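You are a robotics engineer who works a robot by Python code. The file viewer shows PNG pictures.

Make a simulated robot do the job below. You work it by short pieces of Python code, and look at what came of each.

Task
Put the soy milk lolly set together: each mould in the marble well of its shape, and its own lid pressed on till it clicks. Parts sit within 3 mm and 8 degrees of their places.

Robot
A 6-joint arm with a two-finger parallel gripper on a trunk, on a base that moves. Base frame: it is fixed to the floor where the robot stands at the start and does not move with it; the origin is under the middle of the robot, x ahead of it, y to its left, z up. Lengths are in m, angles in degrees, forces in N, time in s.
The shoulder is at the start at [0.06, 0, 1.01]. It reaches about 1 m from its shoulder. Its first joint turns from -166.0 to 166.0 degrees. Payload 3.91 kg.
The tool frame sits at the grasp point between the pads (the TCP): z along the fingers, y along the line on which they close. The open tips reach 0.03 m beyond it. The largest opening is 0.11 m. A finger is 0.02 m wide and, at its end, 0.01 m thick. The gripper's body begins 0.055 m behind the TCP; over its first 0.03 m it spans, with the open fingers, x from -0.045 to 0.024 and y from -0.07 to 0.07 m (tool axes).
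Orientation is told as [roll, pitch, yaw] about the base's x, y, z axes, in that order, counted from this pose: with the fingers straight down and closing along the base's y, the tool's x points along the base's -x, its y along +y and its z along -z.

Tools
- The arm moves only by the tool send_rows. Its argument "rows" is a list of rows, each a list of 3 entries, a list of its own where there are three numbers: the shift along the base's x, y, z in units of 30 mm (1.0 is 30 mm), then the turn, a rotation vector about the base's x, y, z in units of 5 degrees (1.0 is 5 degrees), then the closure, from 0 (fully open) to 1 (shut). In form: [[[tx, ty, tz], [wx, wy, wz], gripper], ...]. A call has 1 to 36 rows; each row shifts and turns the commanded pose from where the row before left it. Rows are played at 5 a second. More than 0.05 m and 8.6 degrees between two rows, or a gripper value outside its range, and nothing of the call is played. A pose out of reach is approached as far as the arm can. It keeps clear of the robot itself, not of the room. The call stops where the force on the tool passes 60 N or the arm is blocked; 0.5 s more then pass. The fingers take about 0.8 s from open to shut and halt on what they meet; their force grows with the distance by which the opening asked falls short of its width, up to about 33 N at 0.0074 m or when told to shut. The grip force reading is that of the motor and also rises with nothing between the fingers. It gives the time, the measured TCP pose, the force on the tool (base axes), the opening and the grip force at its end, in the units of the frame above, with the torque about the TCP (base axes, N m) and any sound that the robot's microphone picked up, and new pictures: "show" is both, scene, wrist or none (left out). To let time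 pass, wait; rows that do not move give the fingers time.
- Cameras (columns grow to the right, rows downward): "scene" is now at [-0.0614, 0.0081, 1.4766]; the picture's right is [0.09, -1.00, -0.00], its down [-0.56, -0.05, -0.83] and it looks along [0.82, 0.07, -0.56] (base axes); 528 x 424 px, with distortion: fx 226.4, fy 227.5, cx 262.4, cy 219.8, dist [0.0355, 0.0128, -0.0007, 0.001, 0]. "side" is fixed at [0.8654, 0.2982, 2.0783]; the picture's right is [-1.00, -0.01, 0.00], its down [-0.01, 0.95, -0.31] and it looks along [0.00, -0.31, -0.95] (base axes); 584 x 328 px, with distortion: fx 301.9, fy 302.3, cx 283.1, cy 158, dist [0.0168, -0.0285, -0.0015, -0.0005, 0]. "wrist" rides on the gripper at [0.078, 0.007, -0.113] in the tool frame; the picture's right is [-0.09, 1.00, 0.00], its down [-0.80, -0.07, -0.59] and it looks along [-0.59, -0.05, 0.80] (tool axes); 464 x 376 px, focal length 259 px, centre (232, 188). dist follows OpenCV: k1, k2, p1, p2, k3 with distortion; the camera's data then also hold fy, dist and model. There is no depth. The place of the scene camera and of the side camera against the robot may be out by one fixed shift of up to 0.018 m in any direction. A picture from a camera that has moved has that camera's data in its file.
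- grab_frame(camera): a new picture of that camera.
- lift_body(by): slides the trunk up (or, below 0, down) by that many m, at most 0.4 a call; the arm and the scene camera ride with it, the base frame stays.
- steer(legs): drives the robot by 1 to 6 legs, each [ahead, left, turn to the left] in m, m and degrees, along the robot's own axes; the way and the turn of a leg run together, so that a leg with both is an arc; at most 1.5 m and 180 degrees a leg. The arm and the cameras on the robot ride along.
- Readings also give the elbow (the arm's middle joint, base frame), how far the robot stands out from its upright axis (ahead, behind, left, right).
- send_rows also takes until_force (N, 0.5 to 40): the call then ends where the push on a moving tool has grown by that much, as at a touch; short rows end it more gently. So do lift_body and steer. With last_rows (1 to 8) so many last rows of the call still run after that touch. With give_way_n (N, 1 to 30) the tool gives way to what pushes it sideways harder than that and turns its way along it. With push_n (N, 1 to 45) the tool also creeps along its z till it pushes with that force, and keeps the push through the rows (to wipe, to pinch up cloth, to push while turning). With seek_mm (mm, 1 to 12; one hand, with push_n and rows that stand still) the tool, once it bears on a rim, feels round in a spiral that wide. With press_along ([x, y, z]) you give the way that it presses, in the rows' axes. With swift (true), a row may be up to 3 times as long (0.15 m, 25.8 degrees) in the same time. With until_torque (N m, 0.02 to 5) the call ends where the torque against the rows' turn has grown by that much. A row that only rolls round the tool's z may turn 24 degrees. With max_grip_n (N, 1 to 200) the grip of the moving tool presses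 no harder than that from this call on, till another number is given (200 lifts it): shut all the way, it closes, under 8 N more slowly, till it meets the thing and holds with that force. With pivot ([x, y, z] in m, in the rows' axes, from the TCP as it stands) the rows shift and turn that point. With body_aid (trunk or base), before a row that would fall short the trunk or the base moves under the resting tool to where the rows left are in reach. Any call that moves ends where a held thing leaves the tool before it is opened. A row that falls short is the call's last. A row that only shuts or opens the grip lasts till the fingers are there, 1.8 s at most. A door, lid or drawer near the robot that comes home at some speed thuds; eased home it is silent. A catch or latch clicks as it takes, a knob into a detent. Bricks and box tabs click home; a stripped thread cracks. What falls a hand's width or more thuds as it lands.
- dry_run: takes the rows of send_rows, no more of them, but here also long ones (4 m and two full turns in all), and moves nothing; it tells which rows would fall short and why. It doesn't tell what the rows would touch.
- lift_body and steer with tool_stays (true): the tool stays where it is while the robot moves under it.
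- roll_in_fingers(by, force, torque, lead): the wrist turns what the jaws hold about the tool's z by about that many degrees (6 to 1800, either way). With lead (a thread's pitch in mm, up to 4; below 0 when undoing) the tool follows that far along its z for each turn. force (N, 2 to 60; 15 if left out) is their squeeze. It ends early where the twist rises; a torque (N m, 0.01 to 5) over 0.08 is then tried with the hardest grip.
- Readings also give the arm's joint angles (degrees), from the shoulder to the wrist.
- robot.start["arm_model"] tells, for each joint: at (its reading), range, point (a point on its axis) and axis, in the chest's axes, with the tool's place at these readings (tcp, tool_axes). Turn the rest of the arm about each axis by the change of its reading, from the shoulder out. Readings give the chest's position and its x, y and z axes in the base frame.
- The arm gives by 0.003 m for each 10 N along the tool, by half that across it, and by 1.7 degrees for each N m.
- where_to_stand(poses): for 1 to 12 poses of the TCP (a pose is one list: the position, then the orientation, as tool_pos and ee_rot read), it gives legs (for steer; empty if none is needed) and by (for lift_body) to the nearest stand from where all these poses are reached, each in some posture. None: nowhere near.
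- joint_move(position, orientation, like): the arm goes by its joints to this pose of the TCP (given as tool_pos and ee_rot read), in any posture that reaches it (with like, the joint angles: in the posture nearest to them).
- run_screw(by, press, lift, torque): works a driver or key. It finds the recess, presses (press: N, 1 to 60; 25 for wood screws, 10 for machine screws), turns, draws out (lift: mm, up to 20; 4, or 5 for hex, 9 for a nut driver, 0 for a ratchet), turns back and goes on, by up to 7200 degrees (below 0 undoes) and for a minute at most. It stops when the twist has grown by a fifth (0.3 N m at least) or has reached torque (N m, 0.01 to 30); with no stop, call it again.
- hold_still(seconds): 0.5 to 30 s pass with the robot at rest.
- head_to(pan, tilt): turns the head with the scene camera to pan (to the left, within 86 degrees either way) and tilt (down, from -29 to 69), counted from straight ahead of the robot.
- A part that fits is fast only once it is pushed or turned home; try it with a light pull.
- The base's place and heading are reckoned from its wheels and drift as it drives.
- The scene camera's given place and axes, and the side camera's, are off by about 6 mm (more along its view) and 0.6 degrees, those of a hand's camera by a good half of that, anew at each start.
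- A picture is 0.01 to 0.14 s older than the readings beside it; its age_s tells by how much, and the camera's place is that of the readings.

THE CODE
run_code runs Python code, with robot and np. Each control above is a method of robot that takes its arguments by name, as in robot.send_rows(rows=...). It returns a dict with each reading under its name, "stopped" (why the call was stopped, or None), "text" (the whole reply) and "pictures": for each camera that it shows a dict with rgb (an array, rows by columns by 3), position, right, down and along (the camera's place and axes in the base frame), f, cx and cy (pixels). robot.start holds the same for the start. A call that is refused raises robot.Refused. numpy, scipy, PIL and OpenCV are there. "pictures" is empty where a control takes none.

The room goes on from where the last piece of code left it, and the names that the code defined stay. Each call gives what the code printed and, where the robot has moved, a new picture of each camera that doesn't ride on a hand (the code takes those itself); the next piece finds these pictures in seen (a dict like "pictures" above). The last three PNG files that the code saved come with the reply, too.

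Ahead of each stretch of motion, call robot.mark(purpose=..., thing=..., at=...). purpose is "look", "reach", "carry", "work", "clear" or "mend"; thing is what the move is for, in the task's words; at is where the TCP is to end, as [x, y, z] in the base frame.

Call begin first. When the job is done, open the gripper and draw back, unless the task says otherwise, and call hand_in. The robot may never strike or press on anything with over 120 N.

Request:
begin()

```text
The code runs in /workdir/runs/start0.
time: 0.0
tool_pos: [0.3368, -0.3537, 0.9953]
ee_rot: [0.1, 0.0, 0.0]
ft_force: [-0.8, 0.0, -0.3]
wrist_torque: [0.02, 0.0, -0.01]
gripper_width: 0.1099
gripper_force: 0.1
joint angles: [43.5, 26.8, 0.0, 91.3, 0.0, 61.9, -43.5]
elbow: [0.1646, -0.099, 1.4175]
trunk travel left (down, up): [-0.425, 0.115]
robot x, y, heading: [0.0017, -0.0033, -0.0]
stands out: [0.439, 0.28, 0.28, 0.424]
chest position: [0.0008, -0.0011, 1.0105]
chest axes: [[1.0, 0.0, -0.0005], [0.0, 1.0, 0.001], [0.0005, -0.001, 1.0]]
head pan, tilt: [5.1, 34.1]
at 0 s; pictures: scene, side
```

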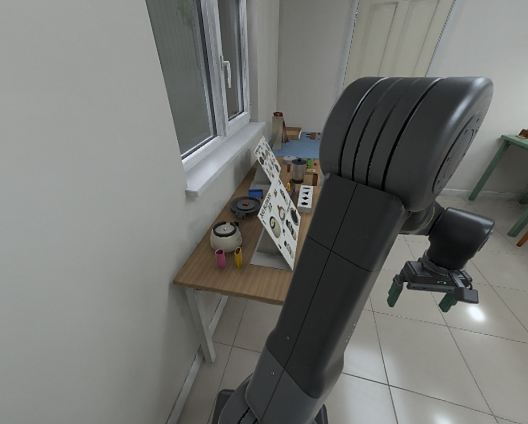

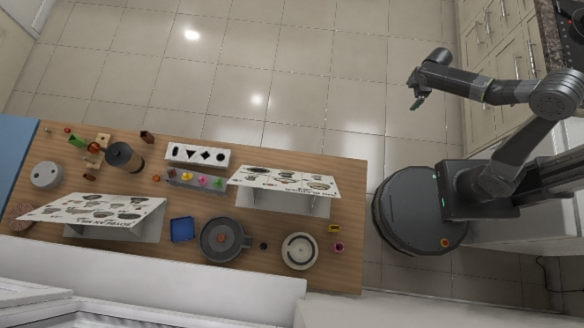

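```python
from PIL import Image
import cv2
print(robot.start.keys())
print(robot.start['arm_model'])
P=robot.start['pictures']
for k,v in P.items():
    print(k,{a:b for a,b in v.items() if a!='rgb'})
def save(rgb,name,box=None,s=3):
    im=Image.fromarray(rgb)
    if box: im=im.crop(box)
    im=im.resize((int(im.width*s),int(im.height*s)),Image.BICUBIC)
    im.save(name)
save(P['side']['rgb'],'a.png',(0,100,380,310),4)
save(P['scene']['rgb'],'b.png',(160,100,340,320),5)
w=robot.grab_frame(camera='wrist')
print(w.keys())
save(w['pictures']['wrist']['rgb'],'c.png',None,2)
```

```text
dict_keys(['stopped', 'text', 'time', 'tool_pos', 'ee_rot', 'ft_force', 'wrist_torque', 'gripper_width', 'gripper_force', 'joint angles', 'elbow', 'trunk travel left (down, up)', 'robot x, y, heading', 'stands out', 'chest position', 'chest axes', 'head pan, tilt', 'pictures', 'arm_model'])
{'at': [43.55, 26.84, 0.0, 91.3, -0.01, 61.87, -43.54], 'range': [[-164.0, 164.0], [-84.0, 118.0], [0.0, 0.0], [2.0, 152.0], [-164.0, 164.0], [-115.0, 115.0], [-172.0, 172.0]], 'point': [[0.0596, 0.0009, -0.1799], [0.0595, 0.0011, 0.0001], [0.1017, -0.0389, 0.1153], [0.1677, -0.1015, 0.4066], [0.2243, -0.1554, 0.3082], [0.336, -0.3514, 0.1931], [0.336, -0.3515, 0.1231]], 'axis': [[0.0005, -0.001, -1.0], [0.6889, 0.7248, -0.0004], [0.0, 0.0, 0.0], [0.6889, 0.7248, -0.0004], [0.6394, -0.608, -0.4706], [0.6889, 0.7249, -0.0006], [0.0003, -0.0011, -1.0]], 'slides': [False, False, False, False, False, False, False], 'tcp': [0.336, -0.3516, -0.0119], 'tool_axes': [[-1.0, 0.0001, -0.0003], [0.0001, 1.0, -0.0011], [0.0003, -0.0011, -1.0]]}
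scene {'position': array([-0.0614,  0.0081,  1.4766]), 'right': array([ 0.0884, -0.9961, -0.0011]), 'down': array([-0.5584, -0.0487, -0.8281]), 'along': array([ 0.8248,  0.0738, -0.5605]), 'f': 226.4, 'cx': 262.4, 'cy': 219.8, 'fy': 227.5, 'dist': array([ 0.0355,  0.0128, -0.0007,  0.001 ,  0.    ]), 'model': 'radial', 'age_s': 0.045}
wrist {'position': array([ 0.2586, -0.3462,  1.1114]), 'right': array([0.0886, 0.996 , 0.0017]), 'down': array([ 0.8016, -0.0724,  0.5933]), 'along': array([ 0.5911, -0.0512, -0.8049]), 'f': 258.6, 'cx': 232.0, 'cy': 188.0, 'age_s': 0.042}
side {'position': array([0.8654, 0.2982, 2.0783]), 'right': array([-1.    , -0.0057,  0.    ]), 'down': array([-0.0054,  0.9513, -0.3082]), 'along': array([ 0.0018, -0.3082, -0.9513]), 'f': 301.9, 'cx': 283.1, 'cy': 158.0, 'fy': 302.3, 'dist': array([ 0.0168, -0.0285, -0.0015, -0.0005,  0.    ]), 'model': 'radial', 'age_s': 0.031}
dict_keys(['stopped', 'text', 'taken', 'pictures'])
at 0 s; pictures: a.png, b.png, c.png
```

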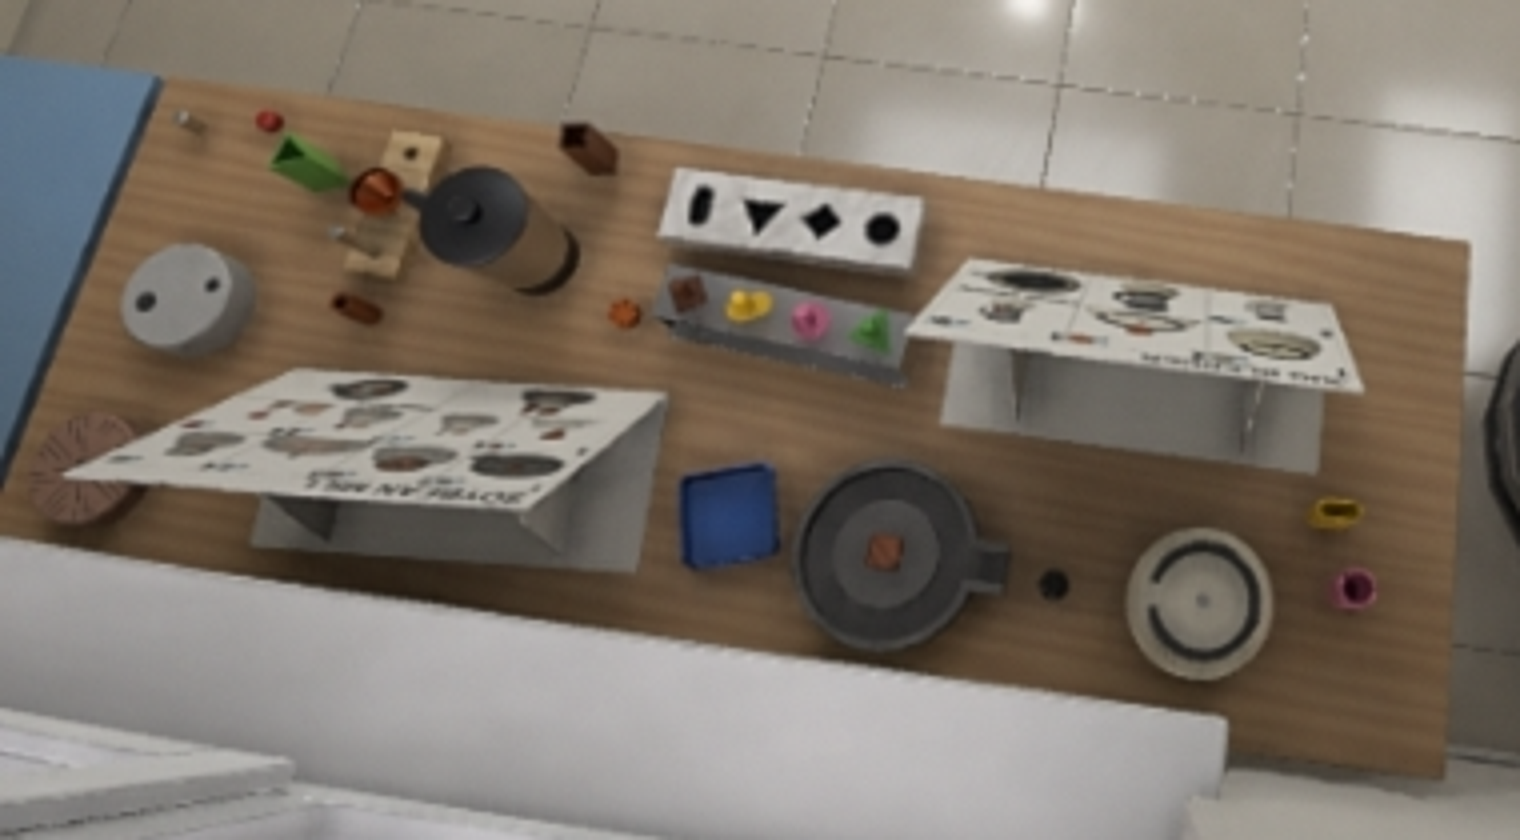

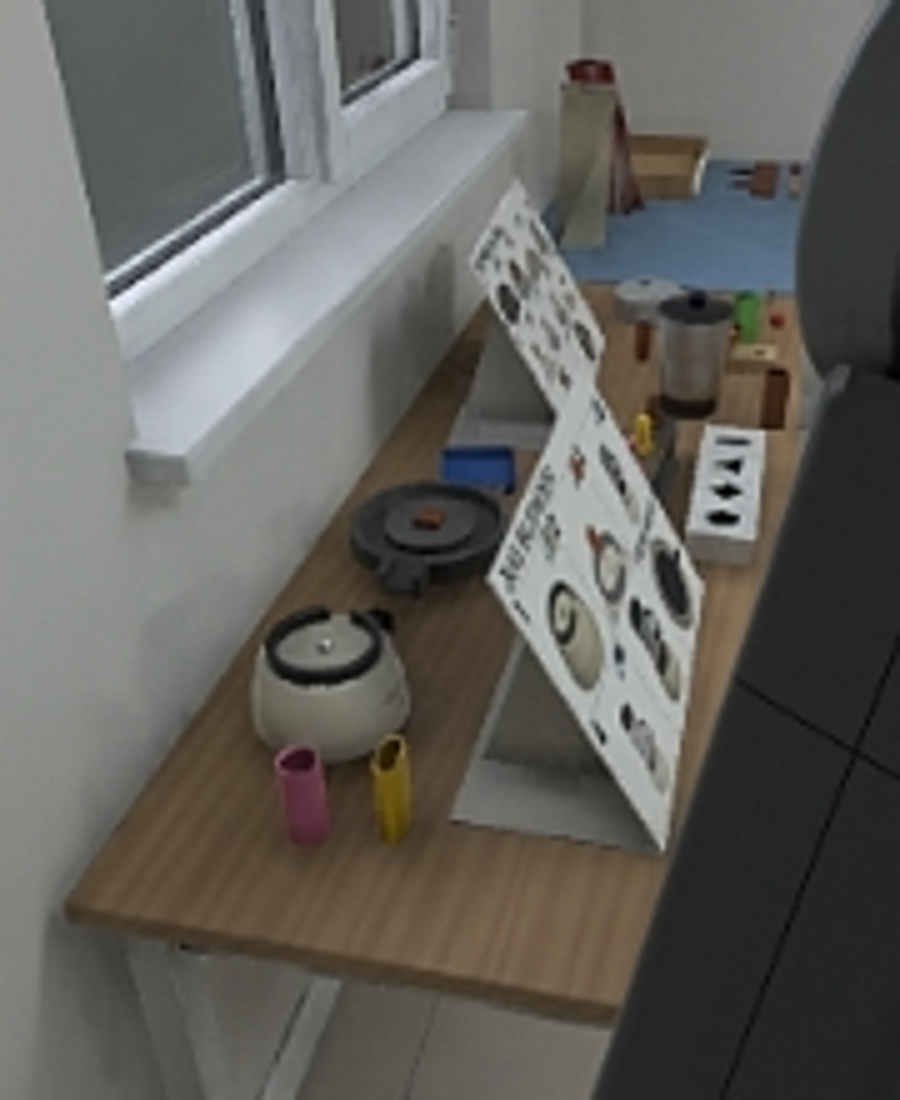

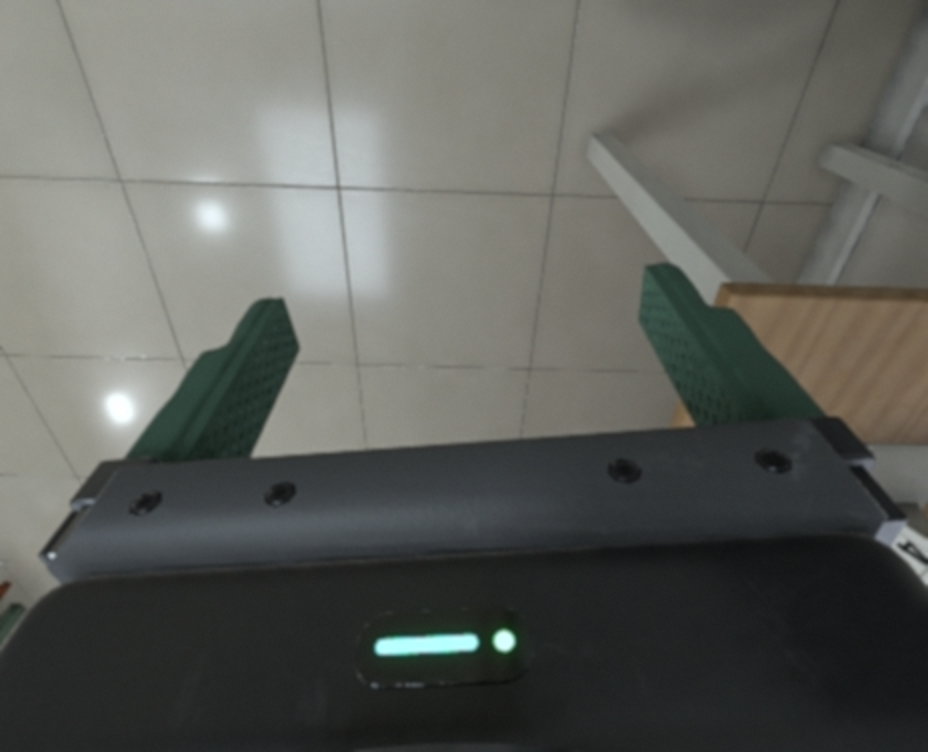

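```python
def K(c):
    return np.array([[c['f'],0,c['cx']],[0,c.get('fy',c['f']),c['cy']],[0,0,1.]])
def ray(c,u,v):
    d=np.array(c.get('dist',np.zeros(5)),float)
    n=cv2.undistortPoints(np.array([[[u,v]]],float),K(c),d)[0,0]
    r=np.array(c['right'])*n[0]+np.array(c['down'])*n[1]+np.array(c['along'])
    return np.array(c['position']),r/np.linalg.norm(r)
def atz(c,u,v,z):
    o,r=ray(c,u,v); return o+r*(z-o[2])/r[2]
def proj(c,p):
    p=np.atleast_2d(p)-np.array(c['position'])
    R=np.array([c['right'],c['down'],c['along']])
    q=p@R.T
    uv,_=cv2.projectPoints(q,np.zeros(3),np.zeros(3),K(c),np.array(c.get('dist',np.zeros(5)),float))
    return uv[:,0]
def tri(obs):
    A=np.zeros((3,3));b=np.zeros(3);rs=[]
    for c,u,v in obs:
        o,r=ray(c,u,v);M=np.eye(3)-np.outer(r,r);A+=M;b+=M@o;rs.append((o,M))
    p=np.linalg.solve(A,b)
    return p,[np.linalg.norm(M@(p-o)) for o,M in rs]
np.set_printoptions(precision=4,suppress=True)
S=P['side'];C=P['scene']
sa=lambda x,y:((x+.5)/4-.5,(y+.5)/4-.5+100)
sb=lambda x,y:((x+.5)/5-.5+160,(y+.5)/5-.5+100)
for n,a,b in [('tablecorner',(1444,777),(68,905)),('pinktop',(1357,590),(299,759)),('yeltop',(1340,513),(391,750)),('round well',(882,229),(722,517)),('diamond',(821,220),(727,491)),('slot',(701,205),(735,441)),('blockc',(922,198),(757,541)),('blockc2',(911,268),(689,536)),('greentop',(292,152),(749,296)),('browntop',(574,135),(779,373)),('sign1 top',(1363,390),(488,578)),('sign1 top2',(906,334),(590,378)),('sign1 bot',(1333,305),(665,850)),('jug knob',(461,207),(698,298)),('sign2 top',(527,510),(471,262)),('sign2 top2',(66,476),(517,180)),('yellid',(738,303),(644,418))]:
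    print(n,*tri([(S,*sa(*a)),(C,*sb(*b))]))
```

```text
tablecorner [0.5494 0.4407 0.7337] [np.float64(0.003278837862622704), np.float64(0.0032788378626226154)]
pinktop [0.6445 0.2597 0.8232] [np.float64(0.004026063936424638), np.float64(0.0040260639364246694)]
yeltop [0.6585 0.1839 0.8263] [np.float64(0.005256052246770679), np.float64(0.005256052246770623)]
round well [ 1.152  -0.1306  0.7869] [np.float64(0.006500223634822592), np.float64(0.006500223634822547)]
diamond [ 1.222  -0.1414  0.785 ] [np.float64(0.00643649197696812), np.float64(0.006436491976968072)]
slot [ 1.3584 -0.1591  0.7878] [np.float64(0.00804679637751472), np.float64(0.00804679637751472)]
blockc [ 1.1104 -0.1699  0.7802] [np.float64(0.006175015133071296), np.float64(0.006175015133071418)]
blockc2 [ 1.1186 -0.0892  0.7777] [np.float64(0.007817803267021839), np.float64(0.007817803267021877)]
greentop [ 1.8009 -0.2048  0.8343] [np.float64(0.011047569314050099), np.float64(0.011047569314049993)]
browntop [ 1.4924 -0.2257  0.8311] [np.float64(0.008205285513905156), np.float64(0.008205285513905015)]
sign1 top [0.6615 0.0947 1.0048] [np.float64(0.0019563759975895732), np.float64(0.00195637599758963)]
sign1 top2 [1.0782 0.0361 0.9909] [np.float64(0.008131868242431955), np.float64(0.008131868242431905)]
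sign1 bot [ 0.6413 -0.055   0.7453] [np.float64(0.005400095659271247), np.float64(0.005400095659271237)]
jug knob [ 1.552 -0.108  0.917] [np.float64(0.00590764023958421), np.float64(0.005907640239584276)]
sign2 top [1.3907 0.2    1.0124] [np.float64(0.006591007401142334), np.float64(0.006591007401142276)]
sign2 top2 [1.803  0.1759 1.0121] [np.float64(0.006546191968792524), np.float64(0.00654619196879263)]
yellid [ 1.2834 -0.0301  0.8514] [np.float64(0.009536789799268745), np.float64(0.009536789799268664)]
at 0 s; pictures: none, as the robot has not moved
```

```python
for n,a,z in [('t front near',(1469,242),.735),('t back near',(1444,777),.735),('t front far',(160,78),.735),('pink base',(1350,585),.735),('brown base',(603,162),.735),('green base',(330,178),.735)]:
    print(n,atz(S,*sa(*a),z))
def plan(c,z,x0,x1,y0,y1,res,name=None,grid=0.1):
    xs=np.arange(x0,x1,res);ys=np.arange(y1,y0,-res)
    X,Y=np.meshgrid(xs,ys)
    pts=np.stack([X.ravel(),Y.ravel(),np.full(X.size,z)],1)
    uv=proj(c,pts).reshape(*X.shape,2).astype(np.float32)
    im=cv2.remap(c['rgb'],uv[...,0],uv[...,1],cv2.INTER_CUBIC)
    im=np.ascontiguousarray(im)
    if grid:
        for x in np.arange(np.ceil(x0/grid)*grid,x1,grid):
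            u=int(round((x-x0)/res));cv2.line(im,(u,0),(u,8),(255,255,0),1);cv2.putText(im,'%.2f'%x,(u-12,20),0,0.35,(255,255,0),1)
            for y in np.arange(np.ceil(y0/grid)*grid,y1,grid):
                v=int(round((y1-y)/res));cv2.circle(im,(u,v),1,(0,255,255),-1)
        for y in np.arange(np.ceil(y0/grid)*grid,y1,grid):
            v=int(round((y1-y)/res));cv2.putText(im,'%.2f'%y,(2,v+4),0,0.35,(255,255,0),1)
    if name: Image.fromarray(im).save(name)
    return im
plan(S,0.735,0.2,2.2,-0.6,0.6,0.0015,'a.png')
plan(S,0.0,-1.2,3,-2.0,0.8,0.004,'b.png',0.5);
save(C['rgb'],'c.png',None,2)
```

```text
t front near [ 0.4772 -0.1287  0.735 ]
t back near [0.5482 0.4436 0.735 ]
t front far [ 2.0568 -0.3278  0.735 ]
pink base [0.6348 0.256  0.735 ]
brown base [ 1.4994 -0.2222  0.735 ]
green base [ 1.8194 -0.1995  0.735 ]
at 0 s; pictures: a.png, b.png, c.png
```

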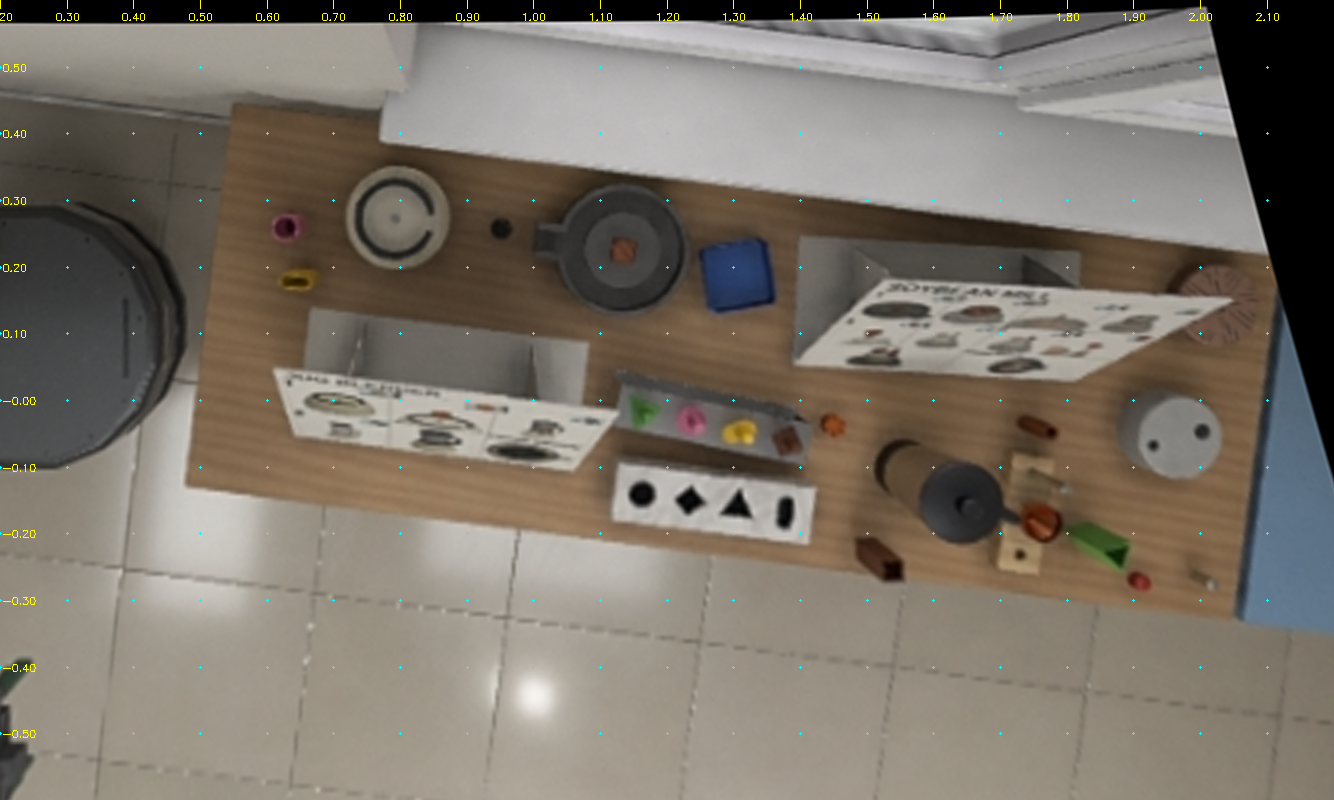

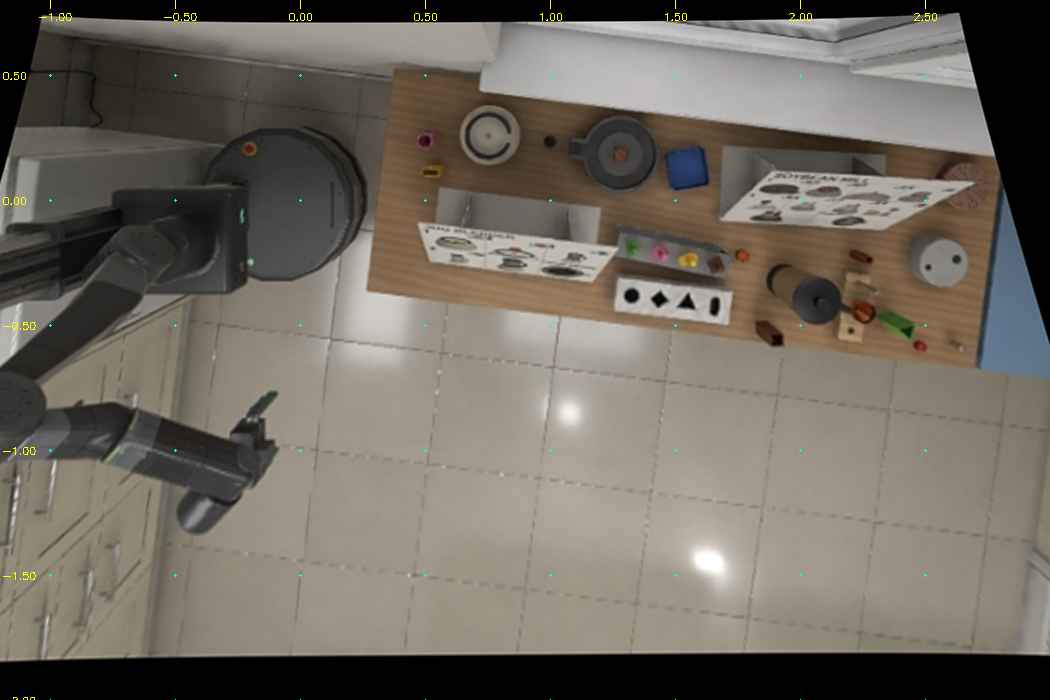

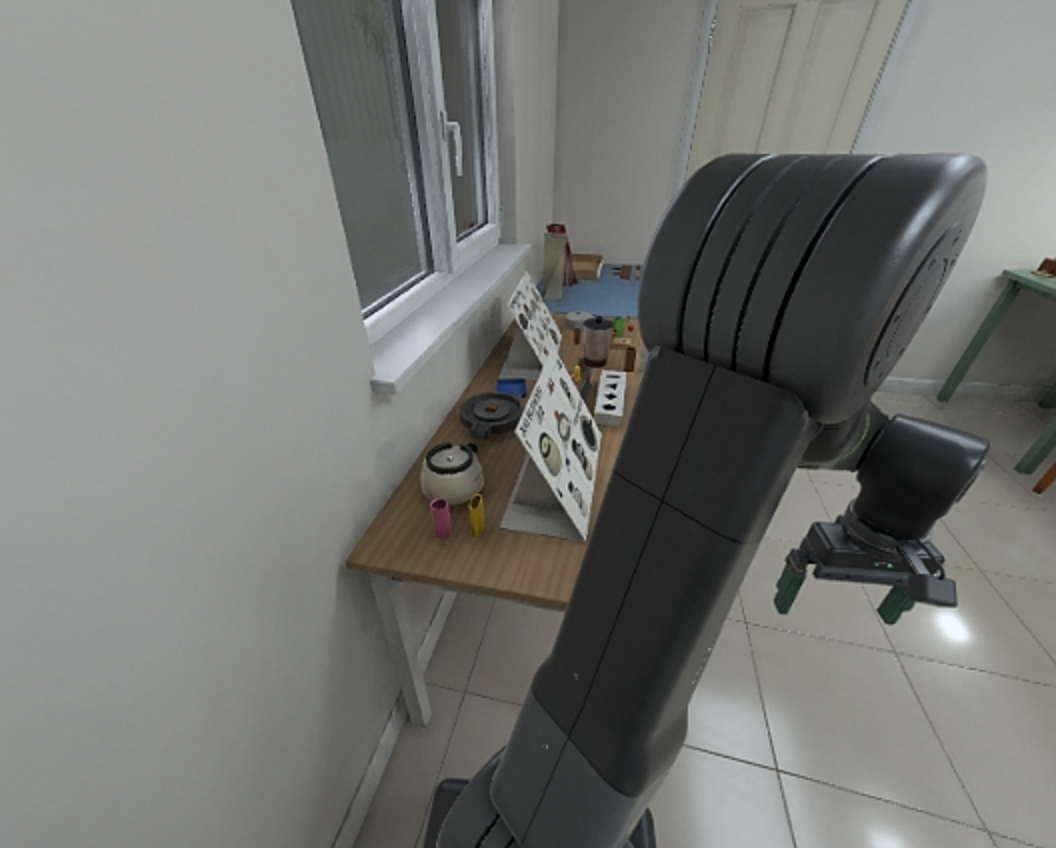

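```python
from scipy.spatial.transform import Rotation as Rot
import time
def grab(cam,n=6):
    fr=[robot.grab_frame(camera=cam)['pictures'][cam] for i in range(n)]
    c=dict(fr[-1]); c['rgbf']=np.mean([f['rgb'].astype(np.float32) for f in fr],0); c['rgb']=np.clip(c['rgbf']+.5,0,255).astype(np.uint8)
    return c
t=time.time();W0=grab('wrist');S0=grab('side',10);C0=grab('scene',10);print(time.time()-t)
print(w['text'],w['taken'])
R0=np.diag([-1.,1,-1])
def Rtool(rpy): return Rot.from_euler('xyz',rpy,degrees=True).as_matrix()@R0
st=robot.start
Rt=Rtool(st['ee_rot']);pt=np.array(st['tool_pos'])
print('cam in tool',Rt.T@(W0['position']-pt),Rt.T@W0['right'],Rt.T@W0['down'],Rt.T@W0['along'])
def zoom(c,name,box,s,pts=None,lines=None,gamma=1.0,grid=0):
    rgb=c['rgb'] if gamma==1 else (255*(np.clip(c.get('rgbf',c['rgb']),0,255)/255.)**gamma).astype(np.uint8)
    im=np.array(Image.fromarray(rgb).crop(box).resize((int((box[2]-box[0])*s),int((box[3]-box[1])*s)),Image.BICUBIC))
    f=lambda q:(np.array(q)-np.array(box[:2])+.5)*s-.5
    if grid:
        for u in range(int(np.ceil(box[0]/grid))*grid,box[2],grid):
            x=int(f((u,0))[0]);cv2.line(im,(x,0),(x,6),(255,255,0),1);cv2.putText(im,str(u),(x-10,18),0,0.35,(255,255,0),1)
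        for v in range(int(np.ceil(box[1]/grid))*grid,box[3],grid):
            y=int(f((0,v))[1]);cv2.line(im,(0,y),(6,y),(255,255,0),1);cv2.putText(im,str(v),(8,y+4),0,0.35,(255,255,0),1)
    if pts is not None:
        for q in pts: cv2.circle(im,tuple((f(q)*16).astype(int).tolist()),32,(255,0,0),-1,cv2.LINE_AA,4)
    if lines is not None:
        for L in lines: cv2.polylines(im,[(f(L)*16).astype(np.int32)],True,(0,255,255),1,cv2.LINE_AA,4)
    if name: Image.fromarray(im).save(name)
    return im
fp=np.array([[x,y,z] for x in(-.01,.01) for y in (-.055,.055) for z in (0.03,0,-0.02)])
zoom(W0,'a.png',(40,110,440,260),3.8,proj(W0,fp@Rt.T+pt),gamma=0.7,grid=20)
zoom(S0,'b.png',(310,210,360,265),16,grid=5)
zoom(C0,'c.png',(205,235,255,280),18,grid=5)
print('sill',tri([(S,*sa(1226,718)),(C,*sb(187,457))]))
```

```text
8.113665342330933
taken 
cam in tool [ 0.0782  0.0077 -0.1161] [-0.0886  0.996   0.    ] [-0.8016 -0.0714 -0.5934] [-0.5911 -0.0526  0.8048]
sill (array([0.7909, 0.3683, 1.03  ]), [np.float64(0.0006603273942091693), np.float64(0.0006603273942092029)])
at 0 s; pictures: a.png, b.png, c.png
```

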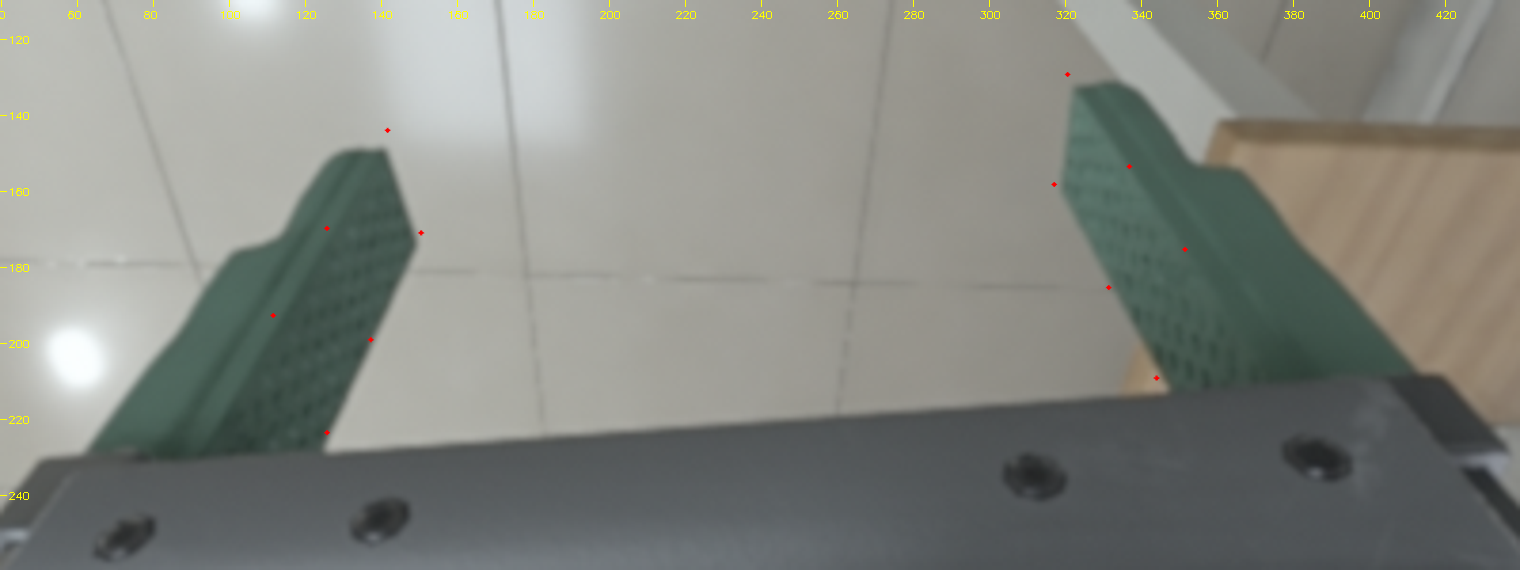

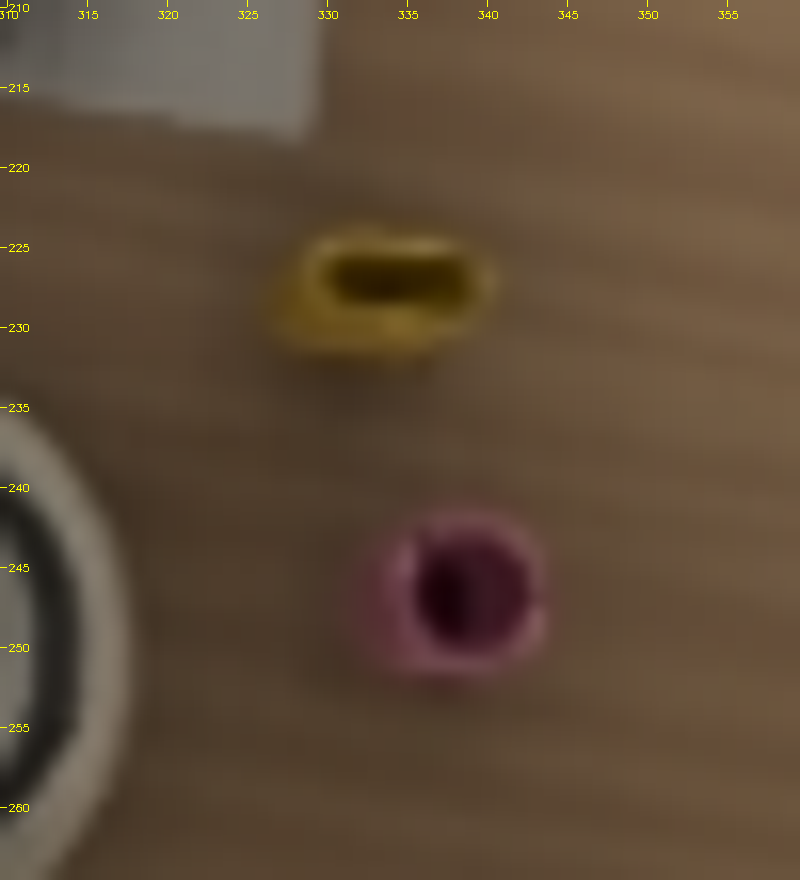

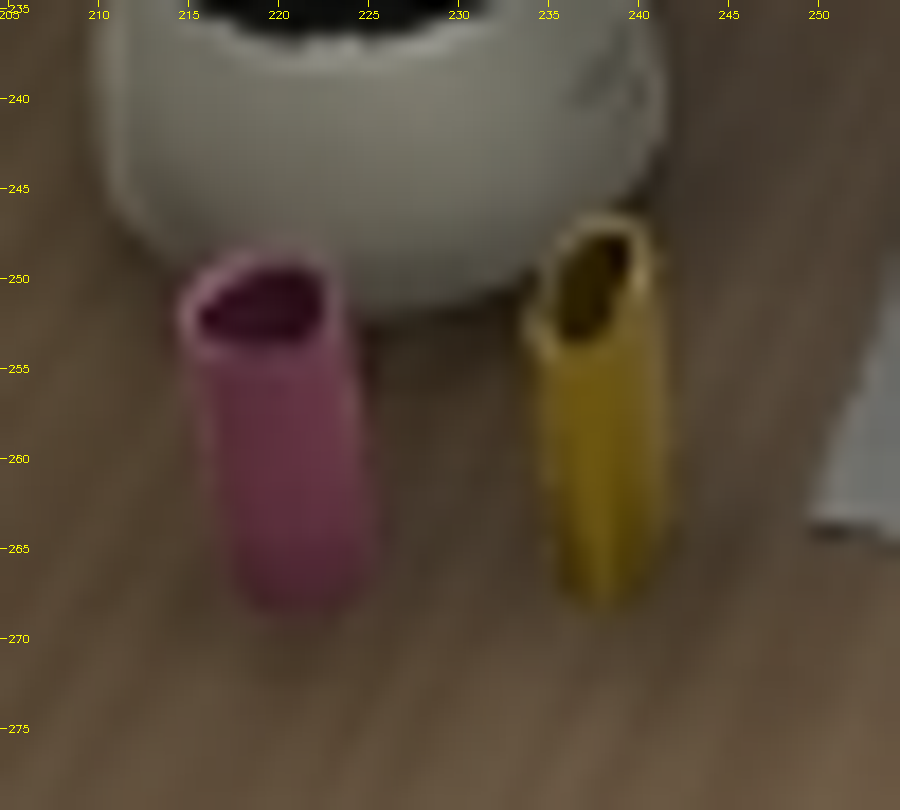

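```python
th=np.linspace(0,2*np.pi,40)
def circ(c,r): return np.stack([c[0]+r*np.cos(th),c[1]+r*np.sin(th),np.full_like(th,c[2])],1)
L=[circ(pt+[0,0,h],r) for h,r in [(0.205,0.06),(0.15,0.05),(0.07,0.08)]]
zoom(C0,'a.png',(370,185,520,325),6,lines=[proj(C0,l) for l in L],gamma=.6,grid=10)
zoom(S0,'b.png',(390,30,490,120),9,lines=[proj(S0,l) for l in L],gamma=.6,grid=10)
zoom(S0,'c.png',(130,120,250,205),12,gamma=.8,grid=10)
print(atz(S0,334.3,227,.825),atz(S0,339,246.6,.825),atz(S0,*sa(1363,390),1.0),atz(S0,*sa(1333,305),.737))
print(atz(C0,237.4,250.6,.825),atz(C0,219.2,251.5,.825),atz(C0,*sb(488,578),1.0),atz(C0,*sb(665,850),.737))
```

```text
[0.6581 0.1854 0.825 ] [0.6429 0.2616 0.825 ] [0.6602 0.0957 1.    ] [ 0.6394 -0.0516  0.737 ]
[0.6552 0.1798 0.825 ] [0.643  0.2559 0.825 ] [0.6697 0.0937 1.    ] [ 0.6513 -0.0611  0.737 ]
at 0 s; pictures: a.png, b.png, c.png
```

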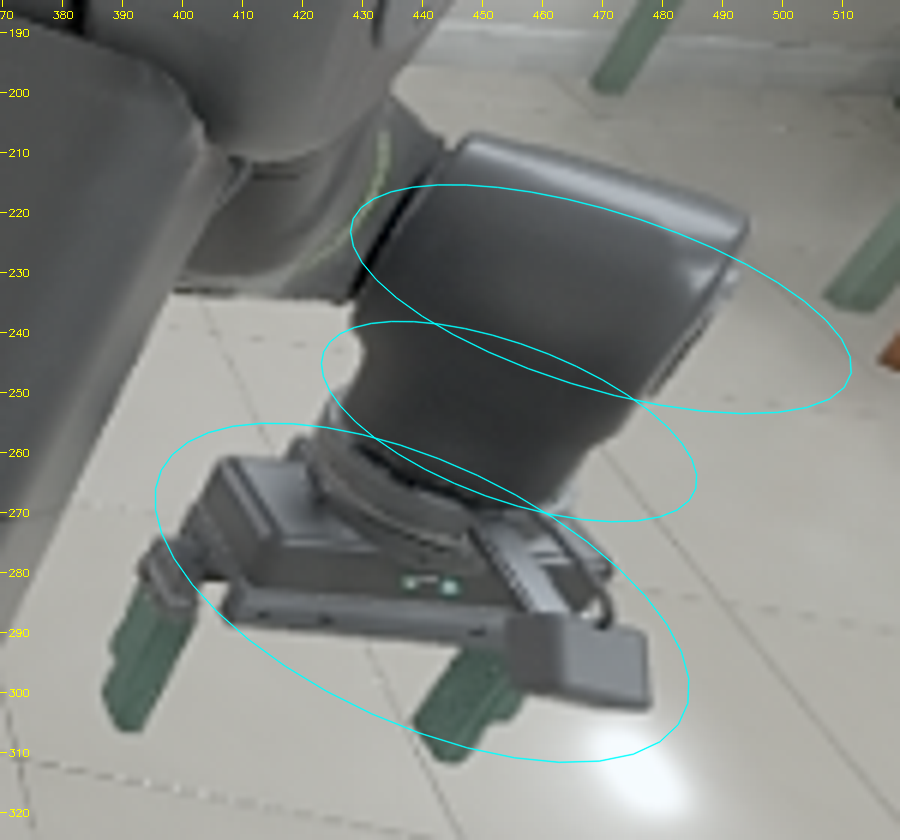

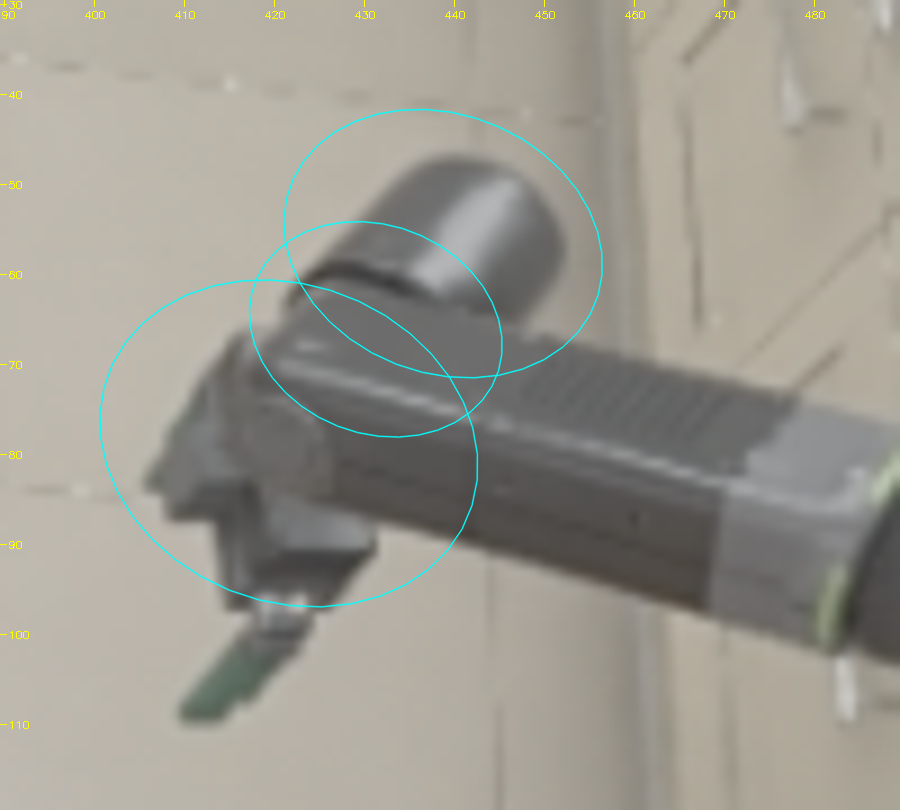

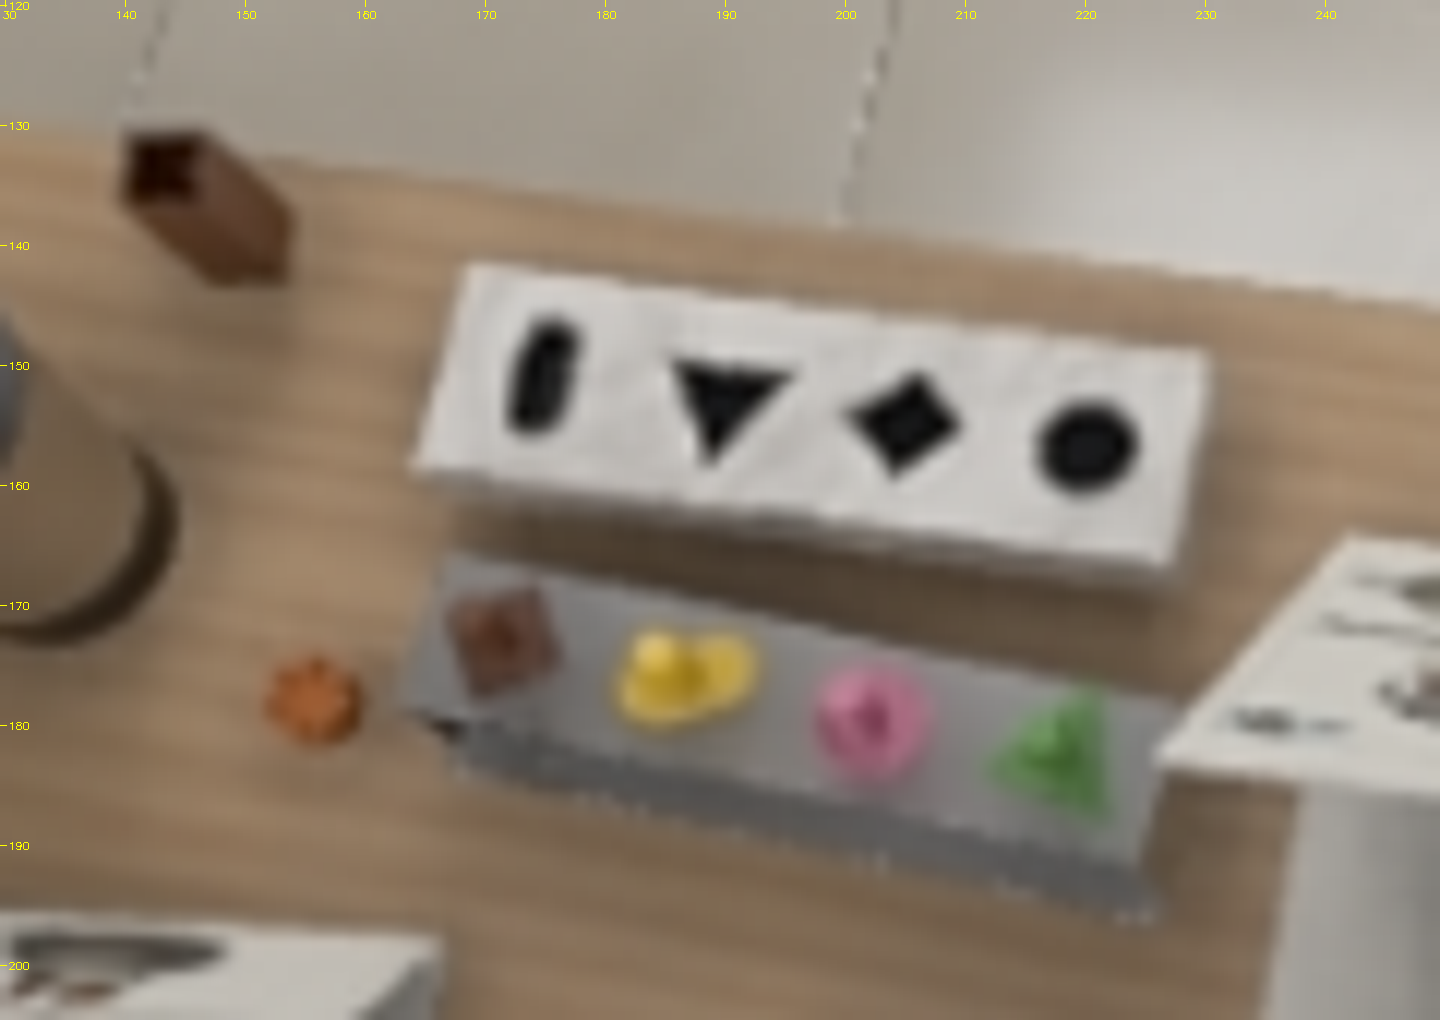

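```python
from scipy.spatial.transform import Slerp
cur=dict(robot.start); G=[0.0]; LOG=[]
def Ry(yaw,roll=0,pitch=0): return Rtool([roll,pitch,yaw])
def gw(w): return float(np.clip(1-w/0.11,0,1))
def upd(r,quiet=False):
    global cur
    cur={**cur,**{k:v for k,v in r.items() if k!='pictures'}}; LOG.append(cur)
    if not quiet:
        print('\n'.join(l for l in r['text'].split('\n') if not l.startswith(('chest','stands','head','elbow'))))
    return r
def pose(): return np.array(cur['tool_pos'],float),Rtool(cur['ee_rot'])
def mkrows(wps,grip=None,v=0.04,wmax=7.5,blend=0.04,ramp=3,start=None,gspan=(0,1)):
    p0,Ra=start if start is not None else pose()
    ps=[p0]+[np.array(w[0],float) for w in wps]; Rs=[Ra]
    for w in wps: Rs.append(Rs[-1] if w[1] is None else (w[1] if np.ndim(w[1])==2 else Ry(w[1])))
    n=len(ps)-1; N=200
    sl=Slerp(np.arange(n+1),Rot.from_matrix(np.array(Rs)))
    Q=np.c_[np.array(ps),np.arange(n+1)]
    Ls=[max(np.linalg.norm(ps[i+1]-ps[i]),1e-6) for i in range(n)]
    path=[];a=Q[0];t=np.linspace(0,1,N)[:,None]
    for i in range(1,n):
        b=blend[i-1] if np.ndim(blend) else blend
        q0=Q[i]+(Q[i-1]-Q[i])*min(.5,b/Ls[i-1]);q1=Q[i]+(Q[i+1]-Q[i])*min(.5,b/Ls[i])
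        path.append(a+(q0-a)*t);path.append((1-t)**2*q0+2*t*(1-t)*Q[i]+t**2*q1);a=q1
    path.append(a+(Q[-1]-a)*t);path=np.vstack(path)
    Rp=sl(np.clip(path[:,3],0,n))
    dp=np.linalg.norm(np.diff(path[:,:3],axis=0),axis=1);da=np.degrees((Rp[1:]*Rp[:-1].inv()).magnitude())
    s=np.r_[0,np.cumsum(np.maximum(dp/v,da/wmax)+1e-9)]
    m=1
    while True:
        k=np.arange(m);sp=np.minimum(1,np.minimum(k+.7,m-k-.3)/ramp)
        if sp.sum()>=s[-1]:break
        m+=1
    sk=np.r_[0,np.cumsum(sp)]/sp.sum()*s[-1]
    pk=np.stack([np.interp(sk,s,path[:,j]) for j in range(4)],1);Rk=sl(np.clip(pk[:,3],0,n))
    g1=G[0] if grip is None else grip
    rows=[]
    for i in range(m):
        f=np.clip(((i+1)/m-gspan[0])/(gspan[1]-gspan[0]),0,1)
        rows.append([((pk[i+1,:3]-pk[i,:3])/.03).tolist(),((Rk[i+1]*Rk[i].inv()).as_rotvec(degrees=True)/5).tolist(),float(G[0]+(g1-G[0])*f)])
    return rows
def send(rows,quiet=False,**kw):
    r=robot.send_rows(rows=rows,**kw);G[0]=rows[-1][2];return upd(r,quiet)
def still(n,g=None): return [[[0,0,0],[0,0,0],G[0] if g is None else g] for i in range(n)]
V={}
def wview(name,n=6):
    c=grab('wrist',n);c['tp'],c['tR']=pose();c['w']=cur['gripper_width'];c['cur']=cur;V[name]=c;return c
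W0['tp'],W0['tR']=pose();W0['w']=cur['gripper_width'];V['w0']=W0
rows=mkrows([([0.48,0.06,0.97],0),([0.60,0.19,0.925],0)],grip=gw(0.06),blend=0.09,gspan=(0.1,0.6))
print(len(rows));print(robot.dry_run(rows=rows+[[[0.057/.03,-0.007/.03,-0.1/.03],[0,0,0],0.45]])['text'])
robot.mark(purpose='reach',thing='yellow oblong mould',at=[0.657,0.183,0.825])
send(rows)
c=wview('y1');zoom(c,'a.png',(0,0,464,260),3,gamma=.7,grid=20)
```

```text
19
every row is in reach
time: 5.0
tool_pos: [0.5995, 0.1918, 0.9272]
ee_rot: [0.0, 0.0, -0.1]
ft_force: [0.4, -0.3, -0.1]
wrist_torque: [0.01, 0.02, 0.03]
gripper_width: 0.0588
gripper_force: 0.0
joint angles: [-26.1, 45.6, 0.0, 72.4, -0.1, 61.9, 26.3]
joints allow a turn about the tool's z of: [140.0, -190.0]
trunk travel left (down, up): [-0.425, 0.115]
robot x, y, heading: [0.0017, -0.0033, -0.0]
at 5 s; pictures: scene, side, a.png
```

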